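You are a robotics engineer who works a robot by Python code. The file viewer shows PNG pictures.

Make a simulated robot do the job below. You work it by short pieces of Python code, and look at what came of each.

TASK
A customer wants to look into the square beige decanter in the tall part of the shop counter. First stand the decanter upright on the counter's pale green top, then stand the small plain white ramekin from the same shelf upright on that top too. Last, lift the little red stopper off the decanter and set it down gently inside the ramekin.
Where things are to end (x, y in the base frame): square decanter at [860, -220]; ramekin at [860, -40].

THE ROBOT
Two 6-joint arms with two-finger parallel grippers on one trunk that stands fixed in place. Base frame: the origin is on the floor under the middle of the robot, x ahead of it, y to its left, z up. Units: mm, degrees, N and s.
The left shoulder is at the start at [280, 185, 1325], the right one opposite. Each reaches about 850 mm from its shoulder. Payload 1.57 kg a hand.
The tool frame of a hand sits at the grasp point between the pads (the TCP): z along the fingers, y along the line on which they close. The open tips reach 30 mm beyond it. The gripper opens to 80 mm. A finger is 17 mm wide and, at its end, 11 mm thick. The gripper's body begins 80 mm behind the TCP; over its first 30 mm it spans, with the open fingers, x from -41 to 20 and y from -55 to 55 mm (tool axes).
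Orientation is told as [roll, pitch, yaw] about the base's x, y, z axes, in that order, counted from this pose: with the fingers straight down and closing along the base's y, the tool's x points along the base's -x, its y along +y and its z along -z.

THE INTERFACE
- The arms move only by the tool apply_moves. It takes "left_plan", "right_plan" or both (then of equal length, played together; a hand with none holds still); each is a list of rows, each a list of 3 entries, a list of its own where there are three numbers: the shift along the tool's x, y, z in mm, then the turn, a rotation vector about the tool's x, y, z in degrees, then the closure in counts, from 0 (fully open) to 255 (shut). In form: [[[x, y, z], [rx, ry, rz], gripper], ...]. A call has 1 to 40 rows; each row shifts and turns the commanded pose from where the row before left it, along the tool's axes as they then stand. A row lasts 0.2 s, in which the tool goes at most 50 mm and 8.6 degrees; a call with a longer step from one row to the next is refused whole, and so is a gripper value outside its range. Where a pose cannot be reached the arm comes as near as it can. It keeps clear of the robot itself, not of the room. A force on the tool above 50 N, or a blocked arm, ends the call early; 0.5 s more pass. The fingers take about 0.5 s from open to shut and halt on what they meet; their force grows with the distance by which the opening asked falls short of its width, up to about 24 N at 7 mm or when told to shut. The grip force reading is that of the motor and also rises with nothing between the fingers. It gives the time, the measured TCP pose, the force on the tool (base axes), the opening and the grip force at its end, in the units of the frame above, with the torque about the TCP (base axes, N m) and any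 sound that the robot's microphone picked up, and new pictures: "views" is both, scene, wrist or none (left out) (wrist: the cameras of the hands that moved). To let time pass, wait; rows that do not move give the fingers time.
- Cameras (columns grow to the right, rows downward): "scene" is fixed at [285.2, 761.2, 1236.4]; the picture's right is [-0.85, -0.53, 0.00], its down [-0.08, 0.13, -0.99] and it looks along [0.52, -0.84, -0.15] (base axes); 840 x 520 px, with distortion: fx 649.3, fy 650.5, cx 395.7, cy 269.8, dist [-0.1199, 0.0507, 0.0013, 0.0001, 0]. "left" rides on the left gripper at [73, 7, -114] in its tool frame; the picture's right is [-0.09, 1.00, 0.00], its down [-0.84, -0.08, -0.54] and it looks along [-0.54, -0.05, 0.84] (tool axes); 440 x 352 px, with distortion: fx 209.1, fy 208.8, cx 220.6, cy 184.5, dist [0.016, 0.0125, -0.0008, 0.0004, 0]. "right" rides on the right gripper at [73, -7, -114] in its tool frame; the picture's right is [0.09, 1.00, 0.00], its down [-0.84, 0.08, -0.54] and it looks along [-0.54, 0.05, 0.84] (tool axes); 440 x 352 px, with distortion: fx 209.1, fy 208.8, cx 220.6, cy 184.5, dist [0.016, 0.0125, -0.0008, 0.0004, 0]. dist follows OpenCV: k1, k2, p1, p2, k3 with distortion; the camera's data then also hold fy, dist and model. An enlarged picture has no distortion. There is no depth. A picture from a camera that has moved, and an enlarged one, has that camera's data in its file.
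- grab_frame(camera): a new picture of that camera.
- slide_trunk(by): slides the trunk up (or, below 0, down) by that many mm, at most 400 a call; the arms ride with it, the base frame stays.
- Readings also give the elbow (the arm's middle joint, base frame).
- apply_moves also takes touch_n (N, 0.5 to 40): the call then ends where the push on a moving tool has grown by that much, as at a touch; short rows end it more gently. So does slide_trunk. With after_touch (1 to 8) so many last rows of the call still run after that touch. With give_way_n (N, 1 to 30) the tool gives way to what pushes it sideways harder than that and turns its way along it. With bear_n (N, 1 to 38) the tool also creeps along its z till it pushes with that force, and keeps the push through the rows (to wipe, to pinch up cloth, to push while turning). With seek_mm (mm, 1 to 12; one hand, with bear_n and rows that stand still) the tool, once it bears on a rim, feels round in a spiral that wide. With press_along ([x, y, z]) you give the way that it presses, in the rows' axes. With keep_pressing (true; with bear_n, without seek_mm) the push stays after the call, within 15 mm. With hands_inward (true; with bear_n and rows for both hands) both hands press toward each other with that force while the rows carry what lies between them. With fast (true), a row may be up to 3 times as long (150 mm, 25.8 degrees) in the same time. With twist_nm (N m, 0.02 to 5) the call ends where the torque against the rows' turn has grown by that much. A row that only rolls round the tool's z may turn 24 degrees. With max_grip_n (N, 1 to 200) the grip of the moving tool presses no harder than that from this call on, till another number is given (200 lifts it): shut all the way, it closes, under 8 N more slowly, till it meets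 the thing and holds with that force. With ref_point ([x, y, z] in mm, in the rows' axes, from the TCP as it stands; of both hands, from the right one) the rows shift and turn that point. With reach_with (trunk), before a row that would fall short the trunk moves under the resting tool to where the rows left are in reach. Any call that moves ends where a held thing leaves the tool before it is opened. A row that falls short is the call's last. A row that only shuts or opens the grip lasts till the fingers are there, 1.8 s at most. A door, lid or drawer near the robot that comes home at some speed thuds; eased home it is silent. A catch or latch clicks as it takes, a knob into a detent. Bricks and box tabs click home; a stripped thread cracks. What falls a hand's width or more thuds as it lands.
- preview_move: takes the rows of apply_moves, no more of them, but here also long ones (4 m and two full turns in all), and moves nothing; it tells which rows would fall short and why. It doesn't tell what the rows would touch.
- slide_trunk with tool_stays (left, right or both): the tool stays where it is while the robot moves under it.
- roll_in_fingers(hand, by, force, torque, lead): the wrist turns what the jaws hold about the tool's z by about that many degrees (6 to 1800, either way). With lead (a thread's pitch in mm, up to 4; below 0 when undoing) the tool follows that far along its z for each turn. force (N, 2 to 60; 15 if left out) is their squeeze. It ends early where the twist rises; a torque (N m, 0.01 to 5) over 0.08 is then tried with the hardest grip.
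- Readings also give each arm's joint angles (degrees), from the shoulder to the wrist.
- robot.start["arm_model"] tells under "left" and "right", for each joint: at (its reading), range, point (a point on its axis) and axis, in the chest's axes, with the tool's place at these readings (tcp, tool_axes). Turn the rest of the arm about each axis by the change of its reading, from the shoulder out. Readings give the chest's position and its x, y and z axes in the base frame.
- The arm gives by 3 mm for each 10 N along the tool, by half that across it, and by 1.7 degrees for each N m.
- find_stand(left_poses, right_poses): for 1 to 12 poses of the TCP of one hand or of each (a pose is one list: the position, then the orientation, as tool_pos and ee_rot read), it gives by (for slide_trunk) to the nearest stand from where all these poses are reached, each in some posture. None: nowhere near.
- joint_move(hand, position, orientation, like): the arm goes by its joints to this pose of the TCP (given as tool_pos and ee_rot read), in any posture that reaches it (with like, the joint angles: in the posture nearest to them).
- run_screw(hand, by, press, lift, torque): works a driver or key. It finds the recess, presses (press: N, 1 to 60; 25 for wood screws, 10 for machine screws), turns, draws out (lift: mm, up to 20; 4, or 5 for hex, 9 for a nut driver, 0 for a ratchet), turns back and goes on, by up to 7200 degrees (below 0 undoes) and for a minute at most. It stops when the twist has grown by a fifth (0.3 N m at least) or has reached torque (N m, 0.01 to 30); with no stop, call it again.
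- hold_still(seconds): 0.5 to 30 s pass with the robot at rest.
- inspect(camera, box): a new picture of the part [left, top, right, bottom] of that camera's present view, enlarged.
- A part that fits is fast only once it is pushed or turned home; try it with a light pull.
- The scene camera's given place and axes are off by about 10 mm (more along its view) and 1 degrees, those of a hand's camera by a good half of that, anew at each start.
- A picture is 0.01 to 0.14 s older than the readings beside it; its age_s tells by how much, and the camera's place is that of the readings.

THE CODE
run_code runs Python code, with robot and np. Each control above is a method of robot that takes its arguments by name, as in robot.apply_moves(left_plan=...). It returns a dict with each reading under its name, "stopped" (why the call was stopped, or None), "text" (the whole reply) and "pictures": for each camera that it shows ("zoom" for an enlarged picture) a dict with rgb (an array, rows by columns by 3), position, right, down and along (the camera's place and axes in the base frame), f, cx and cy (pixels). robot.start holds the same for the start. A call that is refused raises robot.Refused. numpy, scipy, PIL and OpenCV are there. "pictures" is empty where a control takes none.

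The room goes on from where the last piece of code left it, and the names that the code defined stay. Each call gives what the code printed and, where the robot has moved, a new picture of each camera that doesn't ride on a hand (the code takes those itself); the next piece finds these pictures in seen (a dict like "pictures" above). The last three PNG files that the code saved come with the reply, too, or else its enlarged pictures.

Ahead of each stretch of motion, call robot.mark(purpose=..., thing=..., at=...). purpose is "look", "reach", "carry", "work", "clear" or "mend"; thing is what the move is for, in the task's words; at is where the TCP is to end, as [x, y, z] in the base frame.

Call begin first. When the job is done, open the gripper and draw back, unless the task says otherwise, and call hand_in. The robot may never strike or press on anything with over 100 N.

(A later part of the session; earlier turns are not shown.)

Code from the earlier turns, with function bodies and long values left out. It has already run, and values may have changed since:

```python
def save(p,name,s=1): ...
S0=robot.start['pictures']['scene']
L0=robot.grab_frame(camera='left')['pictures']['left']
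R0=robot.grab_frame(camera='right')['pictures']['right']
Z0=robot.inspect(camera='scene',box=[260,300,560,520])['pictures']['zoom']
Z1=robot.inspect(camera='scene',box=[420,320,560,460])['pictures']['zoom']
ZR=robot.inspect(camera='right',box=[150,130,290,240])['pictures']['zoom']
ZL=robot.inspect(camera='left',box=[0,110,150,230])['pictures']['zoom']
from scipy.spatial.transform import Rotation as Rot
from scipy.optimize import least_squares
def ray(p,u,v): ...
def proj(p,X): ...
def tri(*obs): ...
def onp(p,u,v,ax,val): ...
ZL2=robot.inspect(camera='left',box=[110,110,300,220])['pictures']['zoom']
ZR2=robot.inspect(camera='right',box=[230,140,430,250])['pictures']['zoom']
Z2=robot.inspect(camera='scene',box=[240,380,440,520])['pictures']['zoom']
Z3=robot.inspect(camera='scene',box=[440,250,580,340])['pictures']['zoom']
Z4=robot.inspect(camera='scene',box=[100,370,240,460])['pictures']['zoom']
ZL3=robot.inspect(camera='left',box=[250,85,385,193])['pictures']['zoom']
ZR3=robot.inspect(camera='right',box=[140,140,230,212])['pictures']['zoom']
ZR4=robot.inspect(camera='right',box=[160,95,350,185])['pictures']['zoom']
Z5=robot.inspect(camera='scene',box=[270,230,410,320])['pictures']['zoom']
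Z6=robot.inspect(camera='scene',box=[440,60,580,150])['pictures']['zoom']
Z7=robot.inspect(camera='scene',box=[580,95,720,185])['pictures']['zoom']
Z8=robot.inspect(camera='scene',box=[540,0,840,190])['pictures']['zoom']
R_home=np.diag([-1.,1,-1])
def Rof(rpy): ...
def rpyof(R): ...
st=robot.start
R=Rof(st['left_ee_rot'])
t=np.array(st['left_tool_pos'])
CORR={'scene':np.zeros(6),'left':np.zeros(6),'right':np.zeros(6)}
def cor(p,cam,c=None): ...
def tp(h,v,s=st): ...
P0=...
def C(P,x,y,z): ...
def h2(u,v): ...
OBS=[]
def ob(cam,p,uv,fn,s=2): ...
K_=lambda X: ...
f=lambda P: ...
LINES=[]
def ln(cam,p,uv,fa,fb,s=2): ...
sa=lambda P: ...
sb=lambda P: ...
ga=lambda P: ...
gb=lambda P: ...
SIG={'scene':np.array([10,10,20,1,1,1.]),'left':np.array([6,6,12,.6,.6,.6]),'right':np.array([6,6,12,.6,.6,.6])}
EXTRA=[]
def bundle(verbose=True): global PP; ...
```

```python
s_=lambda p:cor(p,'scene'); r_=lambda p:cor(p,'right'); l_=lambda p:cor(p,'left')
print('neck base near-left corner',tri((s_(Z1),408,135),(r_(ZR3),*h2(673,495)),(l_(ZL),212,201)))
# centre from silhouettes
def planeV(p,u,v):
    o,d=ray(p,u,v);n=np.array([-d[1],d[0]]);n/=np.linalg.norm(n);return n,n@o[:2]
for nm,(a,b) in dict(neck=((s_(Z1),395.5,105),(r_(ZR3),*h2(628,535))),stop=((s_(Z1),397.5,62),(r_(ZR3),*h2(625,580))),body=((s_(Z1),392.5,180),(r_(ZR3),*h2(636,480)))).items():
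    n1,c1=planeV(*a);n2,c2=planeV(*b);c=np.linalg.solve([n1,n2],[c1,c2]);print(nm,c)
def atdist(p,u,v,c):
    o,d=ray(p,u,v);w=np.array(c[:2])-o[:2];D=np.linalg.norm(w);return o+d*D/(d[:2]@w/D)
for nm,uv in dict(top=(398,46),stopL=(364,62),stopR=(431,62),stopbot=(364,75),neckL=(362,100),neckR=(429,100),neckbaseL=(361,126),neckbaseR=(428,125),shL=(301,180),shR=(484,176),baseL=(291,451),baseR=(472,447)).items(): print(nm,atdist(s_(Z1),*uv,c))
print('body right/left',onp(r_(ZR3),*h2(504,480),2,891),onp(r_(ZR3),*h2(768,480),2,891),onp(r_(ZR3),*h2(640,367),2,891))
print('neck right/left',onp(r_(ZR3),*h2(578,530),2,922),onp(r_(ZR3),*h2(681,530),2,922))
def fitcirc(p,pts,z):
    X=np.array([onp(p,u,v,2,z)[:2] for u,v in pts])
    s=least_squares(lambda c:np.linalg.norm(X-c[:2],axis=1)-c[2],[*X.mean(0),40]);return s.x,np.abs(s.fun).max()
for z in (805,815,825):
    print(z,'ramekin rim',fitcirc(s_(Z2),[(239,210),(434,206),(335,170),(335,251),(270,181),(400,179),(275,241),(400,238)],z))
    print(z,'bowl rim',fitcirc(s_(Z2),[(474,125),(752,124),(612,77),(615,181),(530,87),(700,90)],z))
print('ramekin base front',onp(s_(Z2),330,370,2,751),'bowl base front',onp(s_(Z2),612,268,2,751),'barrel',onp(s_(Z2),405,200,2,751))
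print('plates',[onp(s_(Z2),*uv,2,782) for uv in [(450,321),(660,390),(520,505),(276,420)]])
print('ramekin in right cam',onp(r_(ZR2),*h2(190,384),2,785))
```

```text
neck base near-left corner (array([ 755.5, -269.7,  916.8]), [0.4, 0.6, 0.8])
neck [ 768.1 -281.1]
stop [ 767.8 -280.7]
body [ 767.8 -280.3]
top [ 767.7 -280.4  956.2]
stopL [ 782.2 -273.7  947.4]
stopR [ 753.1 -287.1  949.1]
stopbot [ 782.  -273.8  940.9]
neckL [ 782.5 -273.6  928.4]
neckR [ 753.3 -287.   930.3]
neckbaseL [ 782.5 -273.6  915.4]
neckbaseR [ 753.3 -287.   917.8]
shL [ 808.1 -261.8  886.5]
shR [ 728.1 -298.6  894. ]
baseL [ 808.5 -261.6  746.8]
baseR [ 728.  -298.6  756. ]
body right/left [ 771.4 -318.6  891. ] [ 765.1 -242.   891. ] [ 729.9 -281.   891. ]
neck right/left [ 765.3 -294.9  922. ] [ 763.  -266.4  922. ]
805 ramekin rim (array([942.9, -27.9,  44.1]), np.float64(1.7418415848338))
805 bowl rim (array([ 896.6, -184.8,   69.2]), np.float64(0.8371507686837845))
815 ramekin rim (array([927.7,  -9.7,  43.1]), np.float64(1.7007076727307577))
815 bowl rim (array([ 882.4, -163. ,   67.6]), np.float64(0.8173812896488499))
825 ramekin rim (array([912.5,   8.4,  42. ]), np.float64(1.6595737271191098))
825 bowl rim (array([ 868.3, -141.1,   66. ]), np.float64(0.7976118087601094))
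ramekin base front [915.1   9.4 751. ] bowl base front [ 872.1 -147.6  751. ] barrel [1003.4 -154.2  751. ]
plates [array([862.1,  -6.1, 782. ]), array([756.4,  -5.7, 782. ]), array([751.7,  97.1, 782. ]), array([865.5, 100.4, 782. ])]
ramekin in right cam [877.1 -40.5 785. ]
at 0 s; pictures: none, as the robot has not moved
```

```python
from scipy.spatial.transform import Slerp
from scipy.interpolate import PchipInterpolator
AM=robot.start['arm_model']
def fk(h,q,zc):
    m=AM[h];R=np.eye(3);t=np.zeros(3);pts=[]
    for i in range(7):
        a=np.array(m['axis'][i]);p=np.array(m['point'][i]);pts.append(R@p+t)
        if np.linalg.norm(a)<.5: continue
        Ri=Rot.from_rotvec(a/np.linalg.norm(a)*np.radians(q[i]-m['at'][i])).as_matrix()
        t=R@(p-Ri@p)+t;R=R@Ri
    o=np.array([280,0,zc])
    return R@np.array(m['tcp'])+t+o,R@np.array(m['tool_axes']).T,np.array(pts)+o
def ik(h,p,R,zc,q0):
    idx=[0,1,3,4,5,6]
    def r(x):
        q=np.zeros(7);q[idx]=x;t,Rq,_=fk(h,q,zc)
        return np.r_[t-p,200*Rot.from_matrix(Rq@R.T).as_rotvec(),1e-3*(x-np.array(q0)[idx])]
    s=least_squares(r,np.array(q0,float)[idx]);q=np.zeros(7);q[idx]=s.x
    rg=np.array(AM[h]['range']);mg=np.min(np.minimum(q-rg[:,0],rg[:,1]-q)[idx])
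    return q,np.linalg.norm(s.fun[:6]),mg
def track(h,poses,zc,q0,every=1):
    q=np.array(q0,float);out=[]
    for i,(p,R) in enumerate(poses):
        q,e,mg=ik(h,p,R,zc,q);out.append(q)
        if i%every==0 or i==len(poses)-1: print(i,p,'q',q,'err %.1f margin %.1f'%(e,mg),'wrist',fk(h,q,zc)[2][5])
    return out
def spline(wps,v=40,w=7.0,rnd=30,ramp=3,n=None):
    # wps: list of (pos,R); corners rounded; eased start and end. v mm/row, w deg/row
    P=np.array([a[0] for a in wps],float);Rs=Rot.from_matrix([a[1] for a in wps])
    seg=[max(np.linalg.norm(P[i+1]-P[i]),np.degrees((Rs[i+1]*Rs[i].inv()).magnitude())*v/w,1e-3) for i in range(len(P)-1)]
    s=np.r_[0,np.cumsum(seg)];L=s[-1];sl=Slerp(s,Rs)
    def at(u):
        r=min(rnd,u,L-u);us=np.clip(u+np.linspace(-r,r,21),0,L)
        return np.array([np.interp(us,s,P[:,k]).mean() for k in range(3)]),sl(us).mean().as_matrix()
    N=n or 1
    while True:
        k=np.arange(N);sp=np.minimum(1,np.minimum((k+.7)/ramp,(N-k-.3)/ramp))
        if n or sp.sum()*v>=L: break
        N+=1
    return [at(min(u,L)) for u in np.cumsum(sp)/sp.sum()*L]
def rows(start,poses,g):
    p0,R0_=start;out=[]
    gs=np.broadcast_to(g,len(poses))
    for (p,R),gi in zip(poses,gs):
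        out.append([[float(x) for x in R0_.T@(p-p0)],[float(x) for x in np.degrees(Rot.from_matrix(R0_.T@R).as_rotvec())],int(round(gi))]);p0,R0_=p,R
    return out
def pose(r,h='right'): return np.array(r[h+'_tool_pos'],float),Rof(r[h+'_ee_rot'])
A=lambda *a:np.array(a,float)
zc=770
RH=Rof([0,-88,0])
q=track('right',[(A(510,-260.6,z),Rof([0,0,0])) for z in (720,800,870,935)],zc,st['right_joint angles'])[-1]
print('approach')
q=track('right',spline([(A(510,-260.6,935),Rof([0,0,0])),(A(695,-281,931),RH),(A(768,-281,929),RH)]),zc,q)[-1]
print('carry')
q=track('right',spline([(A(768,-281,929),RH),(A(768,-281,944),RH),(A(664,-290,960),RH),(A(664,-295,1248),RH),(A(860,-220,1248),RH),(A(860,-220,1223),RH)]),zc,q)[-1]
# camera body and wrist size
t0=np.array(st['right_tool_pos'])
for nm,uv in dict(a=(466,199),b=(495,158),c=(463,135),d=(431,178),cable=(462,124)).items(): print(nm,Rof([0,0,0]).T@(onp(s_(Z8),*uv,1,-267)-t0))
for nm,uv in dict(wl=(240,10),wr=(398,5),fl=(244,145),fr=(376,145),bl=(221,215),bl2=(221,275),nr=(388,110)).items(): print(nm,Rof([0,0,0]).T@(onp(s_(Z8),*uv,1,-260.6)-t0))
```

```text
0 [ 510.  -260.6  720. ] q [ 18.2  -7.3   0.  136.3  -0.   51.1 -18.2] err 0.0 margin 10.7 wrist [ 510.  -260.5  945. ]
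1 [ 510.  -260.6  800. ] q [ 18.2 -13.5   0.  124.8  -0.   68.7 -18.2] err 0.0 margin 4.5 wrist [ 510.  -260.5 1025. ]
2 [ 510.  -260.6  870. ] q [ 18.2 -15.1   0.  112.4  -0.   82.7 -18.2] err 0.0 margin 2.9 wrist [ 510.  -260.5 1095. ]
3 [ 510.  -260.6  935. ] q [ 18.2 -13.9   0.   98.6  -0.   95.3 -18.2] err 0.0 margin 4.1 wrist [ 510.  -260.5 1160. ]
approach
0 [ 513.4 -261.   934.9] q [ 18.5 -14.4   0.   99.    0.5  93.8 -18.5] err 0.0 margin 3.6 wrist [ 507.  -260.9 1159.8]
1 [ 521.8 -261.9  934.7] q [ 19.3 -15.5   0.  100.2   1.8  90.1 -19.2] err 0.0 margin 2.5 wrist [ 499.8 -261.8 1158.7]
2 [ 535.  -263.4  934.5] q [ 20.6 -17.4   0.  102.5   4.2  83.8 -20.6] err 0.0 margin 0.6 wrist [ 488.6 -263.3 1154.6]
3 [ 549.7 -265.   934.1] q [ 22.1 -19.4   0.  105.5   7.2  76.4 -22.7] err 0.0 margin -1.4 wrist [ 476.8 -264.9 1147. ]
4 [ 564.4 -266.6  933.8] q [ 23.6 -21.3   0.  109.   10.8  68.7 -25.5] err 0.0 margin -3.3 wrist [ 466.2 -266.5 1136.2]
5 [ 579.2 -268.2  933.5] q [ 25.2 -23.    0.  112.9  15.4  60.6 -29.2] err 0.0 margin -5.0 wrist [ 457.  -268.1 1122.4]
6 [ 593.9 -269.8  933.2] q [ 26.6 -24.3   0.  117.1  21.2  52.5 -34.3] err 0.0 margin -6.3 wrist [ 449.6 -269.7 1105.8]
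7 [ 608.6 -271.5  932.9] q [ 27.7 -25.2   0.  121.4  29.1  44.3 -41.5] err 0.0 margin -7.2 wrist [ 444.3 -271.4 1086.6]
8 [ 623.3 -273.1  932.6] q [ 28.6 -25.4   0.  125.7  40.4  36.6 -52.2] err 0.0 margin -7.4 wrist [ 441.5 -273.  1065.2]
9 [ 638.  -274.7  932.2] q [ 29.  -24.8   0.  129.9  57.4  30.2 -68.6] err 0.0 margin -6.8 wrist [ 441.5 -274.6 1041.7]
10 [ 652.7 -276.3  931.9] q [ 29.1 -23.3   0.  133.9  81.5  27.1 -92.3] err 0.0 margin -5.3 wrist [ 444.3 -276.3 1016.7]
11 [ 667.4 -278.   931.6] q [  28.6  -20.5    0.   137.4  108.    29.1 -118.5] err 0.0 margin -2.5 wrist [ 450.2 -278.   990.3]
12 [ 682.1 -279.6  931.3] q [  27.8  -16.5    0.   140.2  128.6   36.2 -139. ] err 0.0 margin 1.5 wrist [ 459.4 -279.6  963.1]
13 [ 703.5 -280.8  930.8] q [  25.7  -10.9    0.   140.2  140.7   43.2 -150.6] err 0.0 margin 6.8 wrist [ 478.9 -280.8  942.5]
14 [ 736.  -281.   929.9] q [  22.6   -5.1    0.   135.7  146.3   43.7 -155.1] err 0.0 margin 11.3 wrist [ 511.2 -281.1  937.8]
15 [ 758.7 -281.   929.3] q [  20.7   -1.5    0.   132.   148.7   42.9 -156.7] err 0.0 margin 15.0 wrist [ 533.8 -281.1  937.2]
16 [ 768. -281.  929.] q [  20.1   -0.     0.   130.4  149.5   42.5 -157.3] err 0.0 margin 14.5 wrist [ 543.1 -281.1  936.9]
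carry
0 [ 767.6 -281.   937.8] q [  20.1   -1.     0.   129.5  148.4   40.9 -155.8] err 0.0 margin 15.6 wrist [ 542.8 -281.1  945.8]
1 [ 750.1 -282.6  944.9] q [  21.7   -4.4    0.   131.5  145.3   40.4 -153. ] err 0.0 margin 13.6 wrist [ 525.2 -282.6  952.9]
2 [ 717.1 -285.4  951.8] q [  25.3  -10.2    0.   135.6  139.2   40.9 -147.8] err 0.0 margin 7.8 wrist [ 492.2 -285.5  959.8]
3 [ 680.6 -288.6  959.7] q [  30.5  -16.7    0.   139.4  130.6   42.  -140.3] err 0.0 margin 1.3 wrist [ 455.8 -288.6  967.6]
4 [ 664.4 -290.4  984.9] q [  33.5  -21.2    0.   137.4  121.4   40.2 -129.9] err 0.0 margin -3.2 wrist [ 439.5 -290.4  992.8]
5 [ 664.  -291.1 1023.8] q [  33.7  -23.2    0.   130.9  111.5   36.6 -117.5] err 0.0 margin -5.2 wrist [ 439.1 -291.1 1031.7]
6 [ 664.  -291.8 1063. ] q [  33.9  -24.     0.   123.7  100.6   34.5 -104.2] err 0.0 margin -6.0 wrist [ 439.1 -291.8 1071. ]
7 [ 664.  -292.5 1102.3] q [ 34.  -23.8   0.  115.9  89.4  34.  -90.7] err 0.0 margin -5.8 wrist [ 439.1 -292.4 1110.2]
8 [ 664.  -293.2 1141.5] q [ 34.2 -22.7   0.  107.4  78.7  34.9 -77.7] err 0.0 margin -4.7 wrist [ 439.1 -293.1 1149.4]
9 [ 664.  -293.8 1180.7] q [ 34.3 -20.8   0.   98.1  69.1  37.1 -65.8] err 0.0 margin -2.8 wrist [ 439.1 -293.8 1188.6]
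10 [ 664.1 -294.5 1219.9] q [ 34.5 -18.    0.   87.8  60.7  40.5 -54.9] err 0.0 margin 0.0 wrist [ 439.2 -294.4 1227.8]
11 [ 677.5 -289.8 1244.7] q [ 31.2 -14.3   0.   79.4  52.8  40.6 -46.3] err 0.0 margin 3.7 wrist [ 452.6 -289.7 1252.6]
12 [ 711.1 -277.  1248. ] q [ 24.  -10.1   0.   75.   44.1  35.8 -39.1] err 0.0 margin 7.9 wrist [ 486.2 -276.9 1255.9]
13 [ 747.8 -263.  1248. ] q [ 17.8  -5.1   0.   70.1  35.1  32.  -31.5] err 0.0 margin 12.9 wrist [ 522.9 -262.9 1255.9]
14 [ 784.4 -248.9 1248. ] q [ 12.9   0.6   0.   63.9  26.3  30.2 -23.6] err 0.0 margin 18.6 wrist [ 559.5 -248.8 1255.8]
15 [ 821.  -234.9 1248. ] q [  9.    7.3   0.   55.6  17.9  30.3 -15.9] err 0.0 margin 25.3 wrist [ 596.2 -234.8 1255.8]
16 [ 849.4 -224.1 1243. ] q [  6.5  12.5   0.   49.6  12.8  30.5 -11.3] err 0.0 margin 30.5 wrist [ 624.5 -224.  1250.8]
17 [ 860.  -220.  1232.2] q [  5.6  13.2   0.   51.2  12.   28.2 -10.8] err 0.0 margin 31.2 wrist [ 635.1 -219.9 1240. ]
18 [ 860. -220. 1223.] q [  5.6  11.9   0.   55.1  13.1  25.6 -12.1] err 0.0 margin 29.9 wrist [ 635.1 -219.9 1230.8]
a [  81.6   -6.4 -115.5]
b [  94.    -6.4 -135.9]
c [  77.4   -6.4 -149.3]
d [  63.2   -6.4 -128. ]
cable [  76.4   -6.4 -155.1]
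wl [ -43.6    0.  -228.2]
wr [  40.3    0.  -219.6]
fl [ -36.2    0.  -153.4]
fr [  34.8    0.  -146.9]
bl [ -46.5    0.  -115.2]
bl2 [-44.2   0.  -81.1]
nr [  39.6    0.  -165. ]
at 0 s; pictures: none, as the robot has not moved
```

```python
def show(r,h='right'):
    print({k:r[k] for k in ('stopped','time_s',h+'_tool_pos',h+'_ee_rot',h+'_ft_force',h+'_torque',h+'_grip_width',h+'_grip_force',h+'_joint angles','chest position') if k in r})
robot.mark(purpose='reach',thing='square beige decanter',at=[768,-281,929])
r=robot.slide_trunk(by=-225,tool_stays='right');show(r)
if not r['stopped']:
    r=robot.slide_trunk(by=-328);show(r)
print(r['text'])
R1=robot.grab_frame(camera='right')['pictures']['right'];save(R1,'r1.png',2)
L1=robot.grab_frame(camera='left')['pictures']['left'];save(L1,'l1.png',2)
```

```text
{'stopped': None, 'time_s': 3.9, 'right_tool_pos': [511.7, -261.4, 1273.2], 'right_ee_rot': [0.0, 0.0, 0.1], 'right_ft_force': [0.8, -0.2, -0.2], 'right_torque': [0.01, 0.0, -0.01], 'right_grip_width': 80.0, 'right_grip_force': 0.0, 'right_joint angles': [18.1, -13.3, 0.0, 96.3, 0.0, 97.0, -18.1], 'chest position': [281.0, -2.1, 1099.8]}
{'stopped': None, 'time_s': 8.5, 'right_tool_pos': [512.2, -260.5, 945.2], 'right_ee_rot': [0.0, 0.0, 0.1], 'right_ft_force': [0.2, 0.2, 0.4], 'right_torque': [-0.05, 0.03, -0.01], 'right_grip_width': 80.0, 'right_grip_force': 0.1, 'right_joint angles': [18.1, -13.3, 0.0, 96.5, 0.0, 96.9, -18.1], 'chest position': [280.4, -0.7, 771.4]}
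time_s: 8.5
left_tool_pos: [552.9, 156.3, 769.0]
left_ee_rot: [0.1, 0.0, 0.0]
left_ft_force: [0.3, -0.4, -0.7]
left_torque: [0.02, 0.03, 0.02]
left_grip_width: 80.0
left_grip_force: 0.1
left_joint angles: [-6.1, -6.0, 0.0, 124.8, 0.0, 61.1, 6.1]
left_elbow: [280.7, 184.7, 1100.5]
right_tool_pos: [512.2, -260.5, 945.2]
right_ee_rot: [0.0, 0.0, 0.1]
right_ft_force: [0.2, 0.2, 0.4]
right_torque: [-0.05, 0.03, -0.01]
right_grip_width: 80.0
right_grip_force: 0.1
right_joint angles: [18.1, -13.3, 0.0, 96.5, 0.0, 96.9, -18.1]
right_elbow: [240.2, -173.5, 1100.1]
trunk travel left (down, up): [-367.0, 623.0]
chest position: [280.4, -0.7, 771.4]
chest axes: [[1.0, 0.0, -0.0001], [0.0, 1.0, 0.0], [0.0001, 0.0, 1.0]]
at 8 s; pictures: scene, r1.png, l1.png
```

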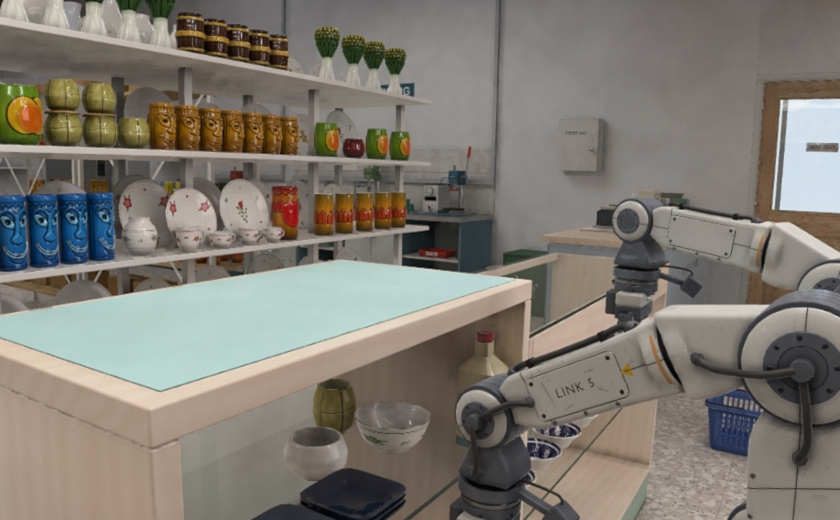

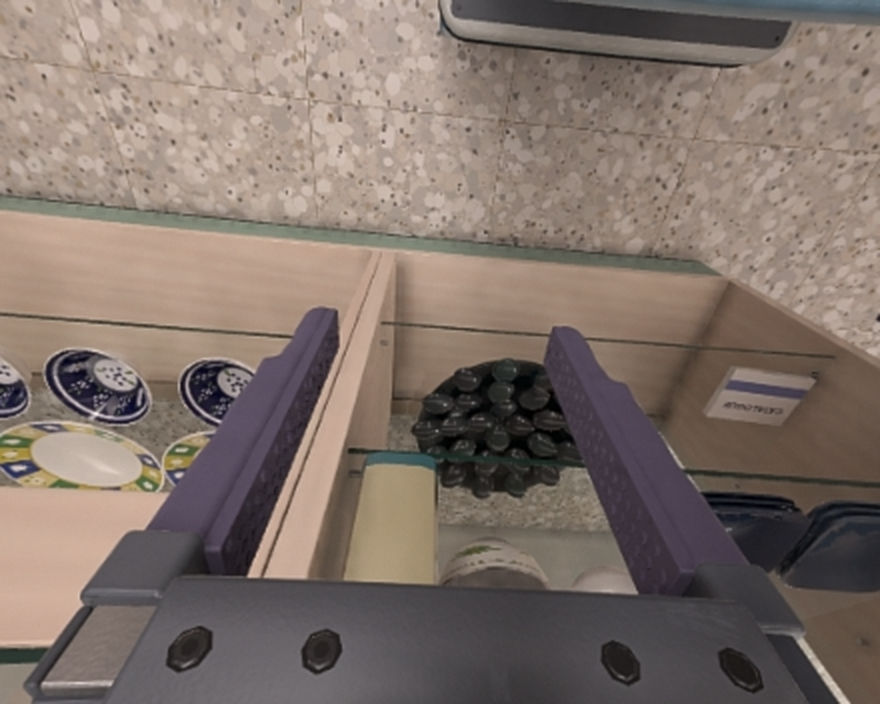

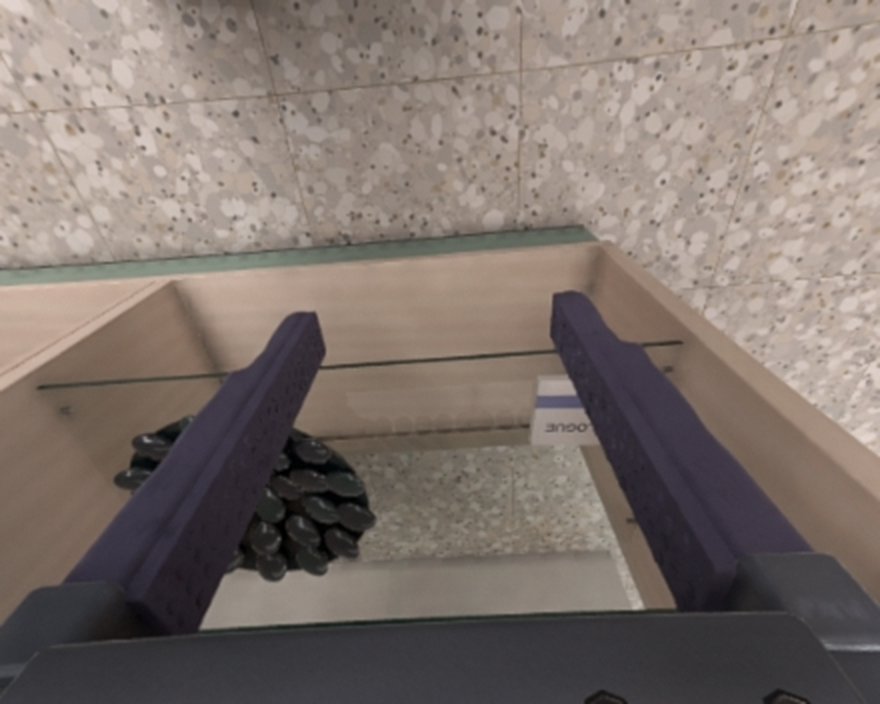

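```python
s1=r
ZR5=robot.inspect(camera='right',box=[160,205,280,300])['pictures']['zoom']; save(ZR5,'zr5.png',2)
ZR6=robot.inspect(camera='right',box=[275,205,420,310])['pictures']['zoom']; save(ZR6,'zr6.png',2)
zc=771.4
cur=pose(r)
wp=[]
for u in np.linspace(0,1,11):
    R=Rof([0,-80*u,3*np.sin(np.pi*u*.8)])
    W=A(512.2-22*min(1,u*1.5),0,0)
    wp.append((A(W[0]+225*R[0,2],-260.5-21.5*min(1,u*1.3),945.2-8*u),R))
wp[0]=cur
ps=spline(wp,v=35,w=7.5,rnd=15)
track('right',ps,zc,r['right_joint angles'])
plan=rows(cur,ps,np.linspace(0,90,len(ps)))
print(robot.preview_move(right_plan=plan)['text'])
```

```text
0 [ 517.9 -261.1  945. ] q [ 18.2 -13.3   0.   96.4   0.5  95.4 -18.4] err 0.0 margin 4.7 wrist [ 511.5 -261.  1169.9]
1 [ 531.8 -262.5  944.6] q [ 18.7 -13.6   0.   96.9   1.8  91.4 -19.1] err 0.0 margin 4.4 wrist [ 509.8 -262.6 1168.6]
2 [ 553.6 -264.7  944. ] q [ 19.5 -14.    0.   98.1   4.2  84.7 -20.6] err 0.0 margin 4.0 wrist [ 507.2 -265.5 1164.2]
3 [ 577.1 -267.1  943.3] q [ 20.6 -14.5   0.  100.2   7.2  76.9 -22.8] err 0.0 margin 3.5 wrist [ 504.2 -269.2 1156.2]
4 [ 599.6 -269.6  942.6] q [ 21.7 -15.1   0.  102.9  11.   68.7 -25.8] err 0.0 margin 2.9 wrist [ 501.3 -273.2 1145. ]
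5 [ 620.6 -272.   941.9] q [ 22.9 -15.6   0.  106.1  15.7  60.2 -29.8] err 0.0 margin 2.4 wrist [ 498.3 -277.4 1130.7]
6 [ 639.8 -274.5  941.2] q [ 24.1 -16.1   0.  109.8  21.8  51.6 -35.3] err 0.0 margin 1.9 wrist [ 495.4 -281.5 1113.7]
7 [ 656.9 -276.9  940.5] q [ 25.3 -16.3   0.  113.9  30.3  43.3 -43.2] err 0.0 margin 1.7 wrist [ 492.5 -285.3 1094. ]
8 [ 672.2 -279.4  939.8] q [ 26.2 -16.2   0.  118.1  42.5  35.7 -54.8] err 0.0 margin 1.8 wrist [ 490.4 -288.7 1072. ]
9 [ 686.4 -281.3  939.1] q [ 26.8 -15.6   0.  122.3  60.4  29.8 -72.1] err 0.0 margin 2.4 wrist [ 489.8 -290.8 1048.1]
10 [ 698.2 -282.   938.4] q [ 26.8 -14.6   0.  126.5  84.5  27.2 -95.7] err 0.0 margin 3.4 wrist [ 489.7 -291.1 1022.5]
11 [ 706.3 -282.   937.8] q [  26.6  -13.3    0.   130.4  107.4   29.1 -118.1] err 0.0 margin 4.7 wrist [ 489.7 -290.1  998.4]
12 [ 710.1 -282.   937.4] q [  26.4  -12.2    0.   132.7  119.7   32.3 -130.2] err 0.0 margin 5.8 wrist [ 489.9 -289.2  982.8]
13 [ 711.7 -282.   937.2] q [  26.3  -11.6    0.   133.6  124.1   34.  -134.5] err 0.0 margin 6.4 wrist [ 490.2 -288.9  976.3]
every row is in reach
at 8 s; pictures: scene, zr5.png, zr6.png
```

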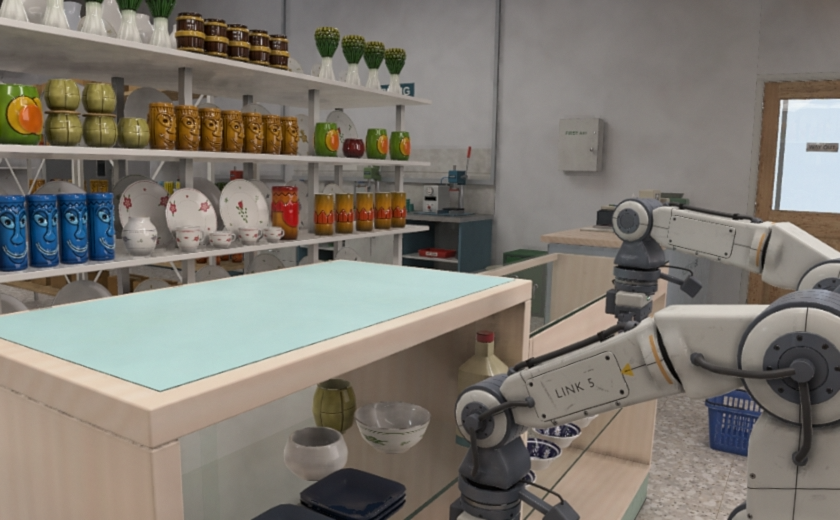

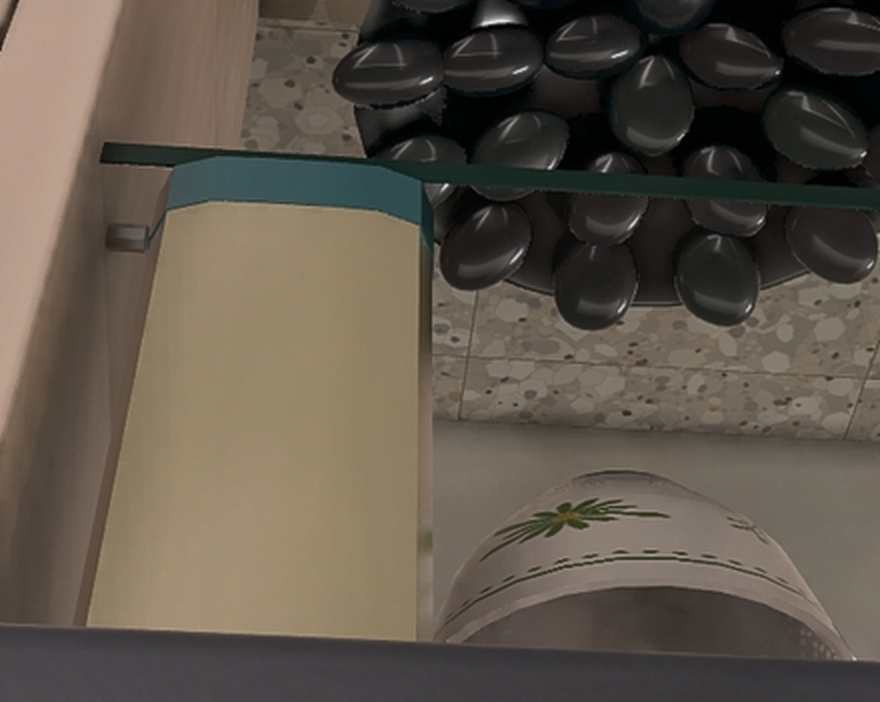

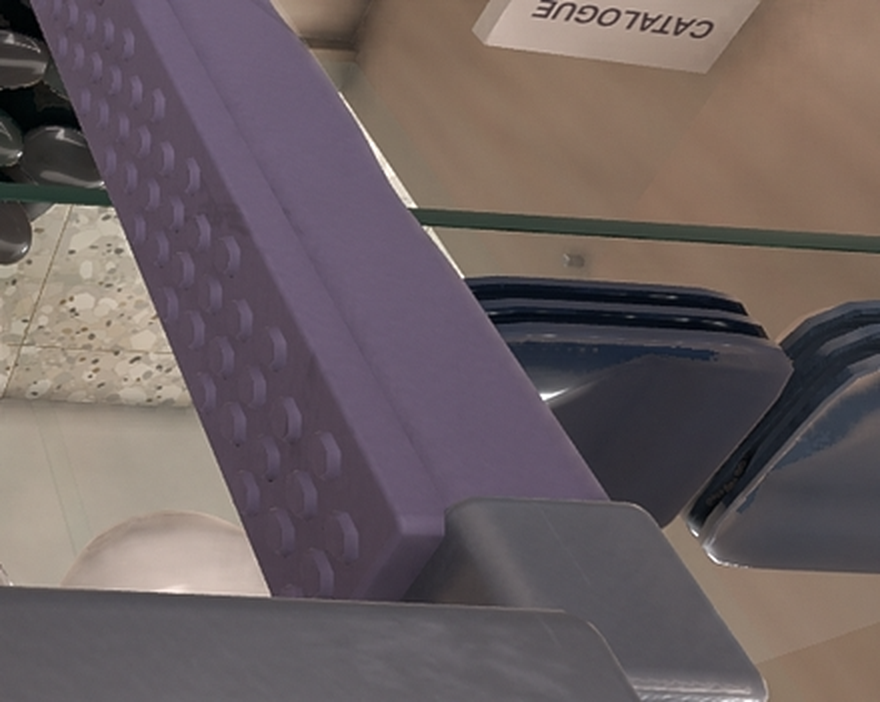

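```python
f=lambda P:C(P,P['xs'],P['yw0'],P['Hs'])
e=2*proj(r_(ZR5),f(PP))-A(101,162);print('check px',e,2*ZR5['f'])
ob('right',ZR5,h2(101,162),f,2)
ln('right',ZR5,h2(878,207),sa,sb,2);ln('right',ZR6,h2(878,252),sa,sb,2)
bundle(False)
print('neck base near-left corner',tri((s_(Z1),408,135),(r_(ZR3),*h2(673,495)),(l_(ZL),212,201)))
if np.abs(e).max()<25:
    r=robot.apply_moves(right_plan=plan,views='wrist');show(r);s2=r;cmd=ps[-1]
    R2=r['pictures']['right'];save(R2,'r2.png',2)
    ZR7=robot.inspect(camera='right',box=[150,70,300,190])['pictures']['zoom']; save(ZR7,'zr7.png',2)
    Z9=robot.inspect(camera='scene',box=[440,300,580,390])['pictures']['zoom']; save(Z9,'z9.png')
```

```text
check px [-0.2  0.6] 1535.4
scene [0.2, 4.24, 24.35, 0.41, -0.94, -1.2] [1.66, 0.94, 3.16, 0.06, 0.13, 0.08]
left [1.39, -0.97, 14.29, 0.11, 0.13, -0.24] [0.49, 0.52, 0.94, 0.13, 0.12, 0.11]
right [-1.81, -4.15, 0.47, 0.15, 0.18, 0.55] [0.51, 0.55, 1.14, 0.13, 0.13, 0.14]
{'psi': ((-0.3), (0.1)), 'xg0': ((743.3), (1.1)), 'xg1': ((1139.6), (3.2)), 'yg0': ((-345.1), (1.1)), 'yg1': ((413.0), (1.8)), 'Hg': ((1045.1), (1.1)), 'xf': ((719.9), (1.2)), 'yw0': ((-335.1), (1.3)), 'yw1': ((412.7), (1.9)), 'Hu': ((1008.4), (1.3)), 'xs': ((738.4), (1.8)), 'Hs': ((750.2), (1.9)), 'Hs2': ((459.1), (3.7)), 'p1x': ((735.0), (1.6)), 'p1y': ((-248.4), (1.7)), 'p1z': ((890.7), (1.8)), 'p2x': ((730.0), (300.0)), 'p2y': ((-320.0), (300.0)), 'cx1': ((765.4), (3.3)), 'cy1': ((249.9), (2.9)), 'cz1': ((470.5), (6.8)), 'cx2': ((777.2), (3.5)), 'cy2': ((392.6), (3.6)), 'cz2': ((430.0), (300.0)), 'bx': ((760.0), (300.0)), 'by': ((380.0), (300.0)), 'bz': ((780.0), (300.0))}
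neck base near-left corner (array([ 755.7, -269.8,  916.4]), [0.4, 0.6, 0.9])
{'stopped': None, 'time_s': 11.9, 'right_tool_pos': [710.1, -282.1, 936.6], 'right_ee_rot': [0.3, -80.1, 1.5], 'right_ft_force': [0.5, -0.2, -0.1], 'right_torque': [-0.01, -0.01, 0.0], 'right_grip_width': 50.9, 'right_grip_force': 0.0, 'right_joint angles': [26.5, -11.6, 0.0, 133.9, 124.2, 34.5, -134.8], 'chest position': [280.4, -0.7, 771.4]}
at 12 s; pictures: scene, r2.png, zr7.png, z9.png
```

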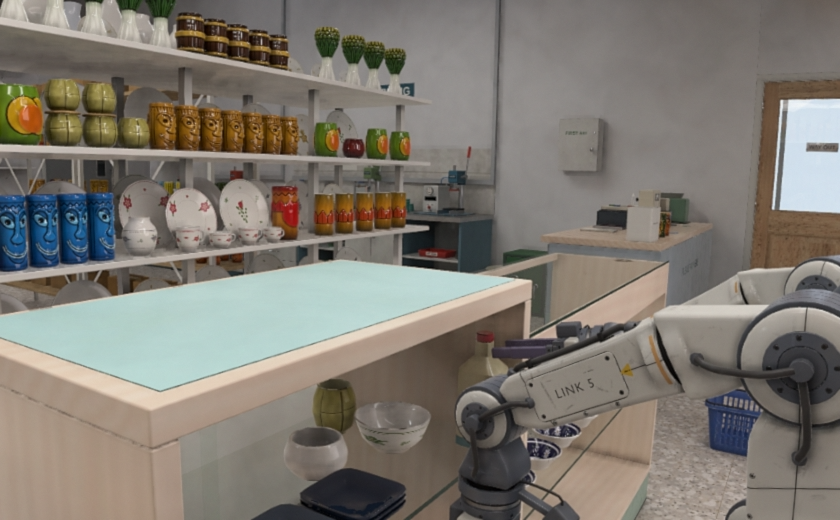

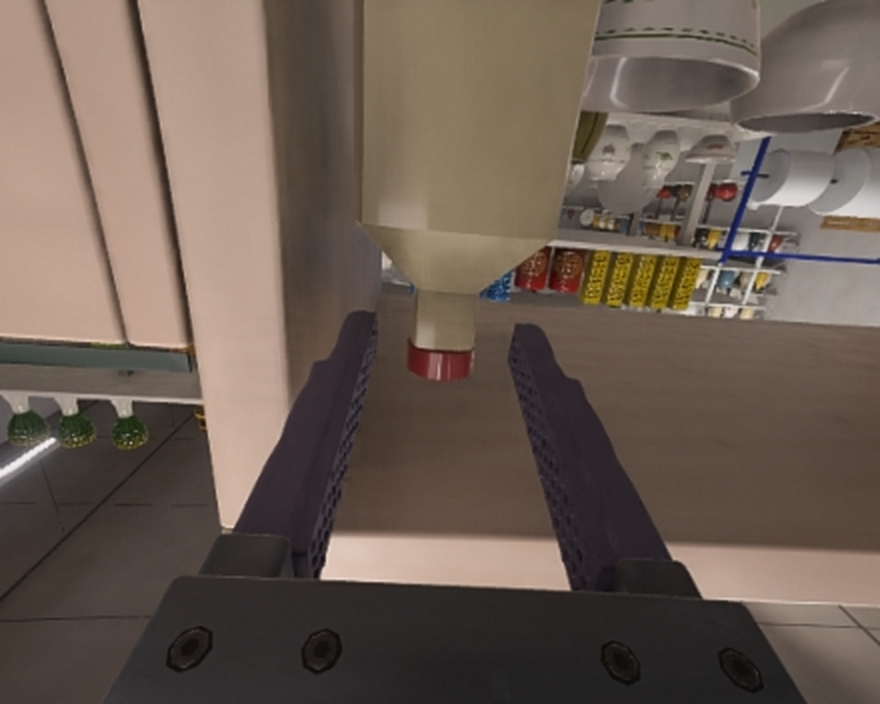

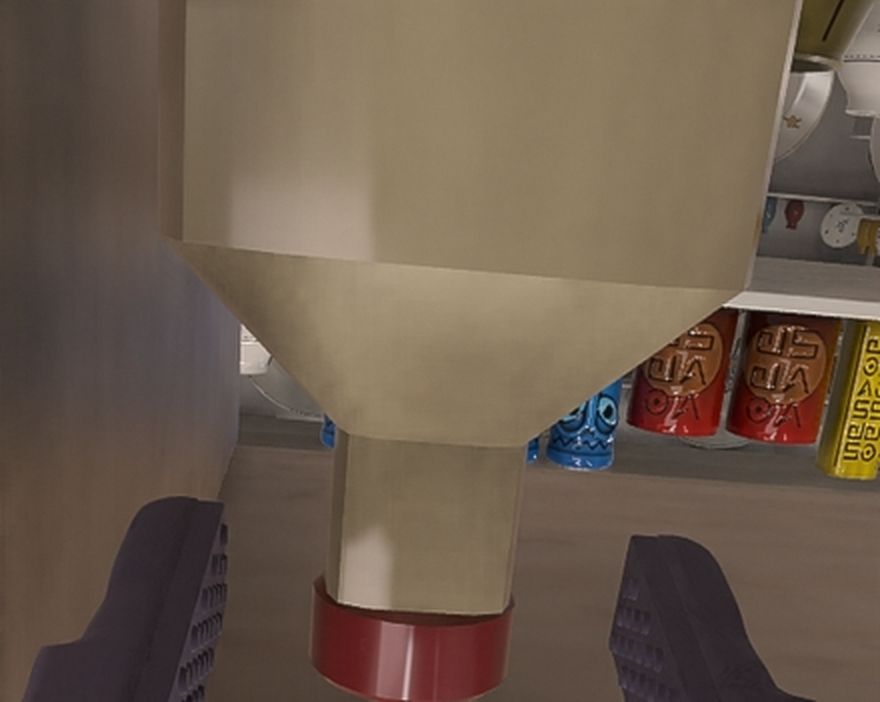

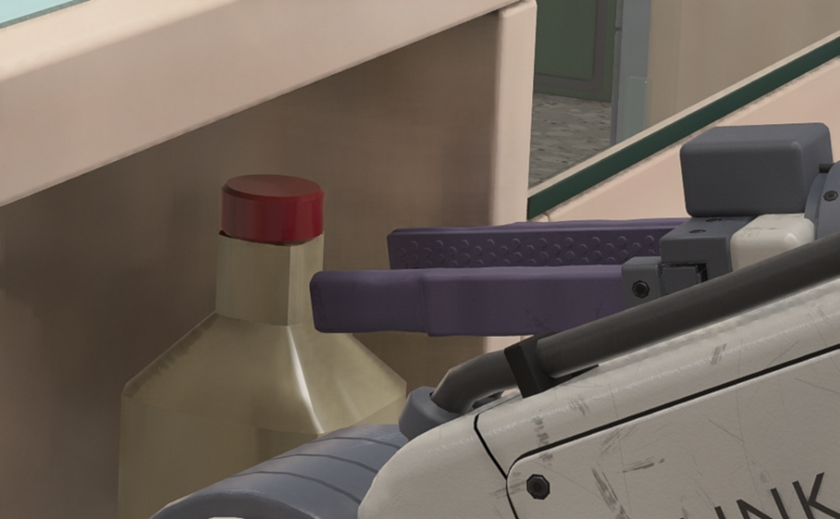

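```python
print('finger check',proj(s_(Z9),tp('right',[-8.5,-25.5,30],s2)),'seen (389,231)')
ob('scene',Z9,(388,231),K_(tp('right',[-8.5,-25.5,30],s2)),4)
ob('right',ZR7,h2(223,501),K_(tp('right',[8.5,-25.5,30],s2)),2);ob('right',ZR7,h2(630,535),K_(tp('right',[8.5,25.5,30],s2)),2);ob('right',ZR7,h2(609,648),K_(tp('right',[-8.5,25.5,30],s2)),2)
P0.update(nx=755.7,ny=-270,nz0=916.4,nz1=941)
f=lambda P:A(P['p1x'],P['p1y'],P['p1z']);ob('right',ZR7,h2(745,290),f,2)
f=lambda P:A(P['nx'],P['ny'],P['nz0']);ob('right',ZR7,h2(523,445),f,2);ob('scene',Z9,(287,324),f,2);ob('right',ZR3,h2(673,495),f,2);ob('left',ZL,(212,201),f,2)
f=lambda P:A(P['nx'],P['ny'],P['nz1']);ob('right',ZR7,h2(503,614),f,2);ob('scene',Z9,(290,246),f,2)
bundle(False)
print('neck corners',onp(r_(ZR7),*h2(349,432),0,PP['nx']),onp(r_(ZR7),*h2(523,445),0,PP['nx']),onp(r_(ZR7),*h2(338,603),0,PP['nx']),onp(r_(ZR7),*h2(503,614),0,PP['nx']))
print('stopper sides',onp(r_(ZR7),*h2(314,590),0,768),onp(r_(ZR7),*h2(515,605),0,768))
print('body corners',onp(r_(ZR7),*h2(183,241),0,PP['p1x']),onp(r_(ZR7),*h2(745,290),0,PP['p1x']))
ZR8=robot.inspect(camera='right',box=[285,0,440,100])['pictures']['zoom']; save(ZR8,'zr8.png',2)
```

```text
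finger check [383.4 231.6] seen (389,231)
scene [0.6, 4.19, 24.84, 0.42, -0.97, -1.2] [1.53, 0.85, 1.57, 0.05, 0.1, 0.08]
left [1.3, -0.96, 14.24, 0.12, 0.18, -0.27] [0.44, 0.5, 0.92, 0.11, 0.09, 0.1]
right [-1.59, -4.4, 0.58, 0.09, 0.25, 0.48] [0.36, 0.43, 0.92, 0.11, 0.09, 0.12]
{'psi': ((-0.2), (0.1)), 'xg0': ((743.0), (0.7)), 'xg1': ((1138.7), (2.1)), 'yg0': ((-344.1), (0.9)), 'yg1': ((413.0), (1.1)), 'Hg': ((1045.5), (0.6)), 'xf': ((719.6), (0.9)), 'yw0': ((-334.1), (1.0)), 'yw1': ((412.8), (1.2)), 'Hu': ((1008.8), (0.8)), 'xs': ((738.1), (1.3)), 'Hs': ((750.9), (1.1)), 'Hs2': ((460.6), (2.9)), 'p1x': ((734.7), (1.0)), 'p1y': ((-247.5), (0.6)), 'p1z': ((892.0), (0.5)), 'p2x': ((730.0), (300.0)), 'p2y': ((-320.0), (300.0)), 'cx1': ((764.7), (2.8)), 'cy1': ((250.2), (2.5)), 'cz1': ((472.2), (6.0)), 'cx2': ((776.4), (3.0)), 'cy2': ((392.7), (3.2)), 'cz2': ((430.0), (300.0)), 'bx': ((760.0), (300.0)), 'by': ((380.0), (300.0)), 'bz': ((780.0), (300.0)), 'nx': ((755.9), (0.8)), 'ny': ((-268.0), (0.5)), 'nz0': ((916.8), (0.5)), 'nz1': ((941.6), (0.6))}
neck corners [ 755.9 -292.1  916.6] [ 755.9 -268.   916.7] [ 755.9 -292.2  941.5] [ 755.9 -268.   941.7]
stopper sides [ 768.  -295.8  944. ] [ 768.  -264.3  944.5]
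body corners [ 734.7 -312.5  891.9] [ 734.7 -247.5  892.2]
at 12 s; pictures: zr8.png
```

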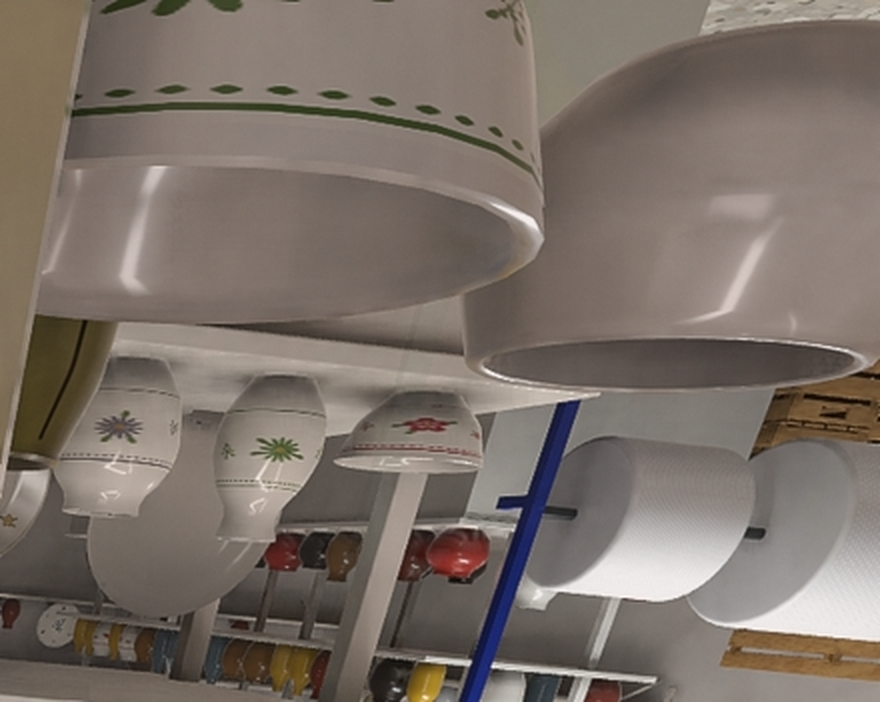

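```python
cur=((pose(r)[0]*2+cmd[0])/3,pose(r)[1])
RG=Rof([0,-89,0])
G=A(768,-280.1,928.3)
ps=spline([cur,(A(745,-280.3,929.5),Rof([0,-87,0.3])),(G,RG)],v=16,w=4,rnd=10,ramp=2)
track('right',ps,zc,r['right_joint angles'],3)
plan=rows(cur,ps,np.linspace(90,115,len(ps)))+[[[0,0,0],[0,0,0],165],[[0,0,0],[0,0,0],255],[[0,0,0],[0,0,0],255]]
r=robot.apply_moves(right_plan=plan,views='wrist');show(r);s3=r;cmd=ps[-1]
R3=r['pictures']['right'];save(R3,'r3.png',2)
ZR9=robot.inspect(camera='right',box=[150,100,300,220])['pictures']['zoom']; save(ZR9,'zr9.png',2)
Z10=robot.inspect(camera='scene',box=[440,300,580,390])['pictures']['zoom']; save(Z10,'z10.png')
```

```text
0 [ 715.1 -281.8  935.8] q [  25.8  -10.8    0.   134.   127.5   35.  -137.8] err 0.0 margin 7.2 wrist [ 493.  -288.1  971.1]
3 [ 752.2 -280.2  929.2] q [  21.2   -2.5    0.   133.1  147.5   42.8 -155.9] err 0.0 margin 13.9 wrist [ 527.4 -281.2  938.7]
5 [ 768.  -280.1  928.3] q [  19.9    0.6    0.   131.2  151.    44.5 -158.8] err 0.0 margin 13.0 wrist [ 543.  -280.2  932.3]
{'stopped': None, 'time_s': 14.4, 'right_tool_pos': [768.0, -279.5, 927.8], 'right_ee_rot': [6.6, -88.8, -6.6], 'right_ft_force': [-0.2, -1.0, 0.6], 'right_torque': [0.0, 0.05, -0.01], 'right_grip_width': 28.1, 'right_grip_force': 23.8, 'right_joint angles': [19.8, 0.7, 0.0, 131.1, 151.0, 44.4, -158.7], 'chest position': [280.3, -0.7, 771.4]}
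at 14 s; pictures: scene, r3.png, zr9.png, z10.png
```

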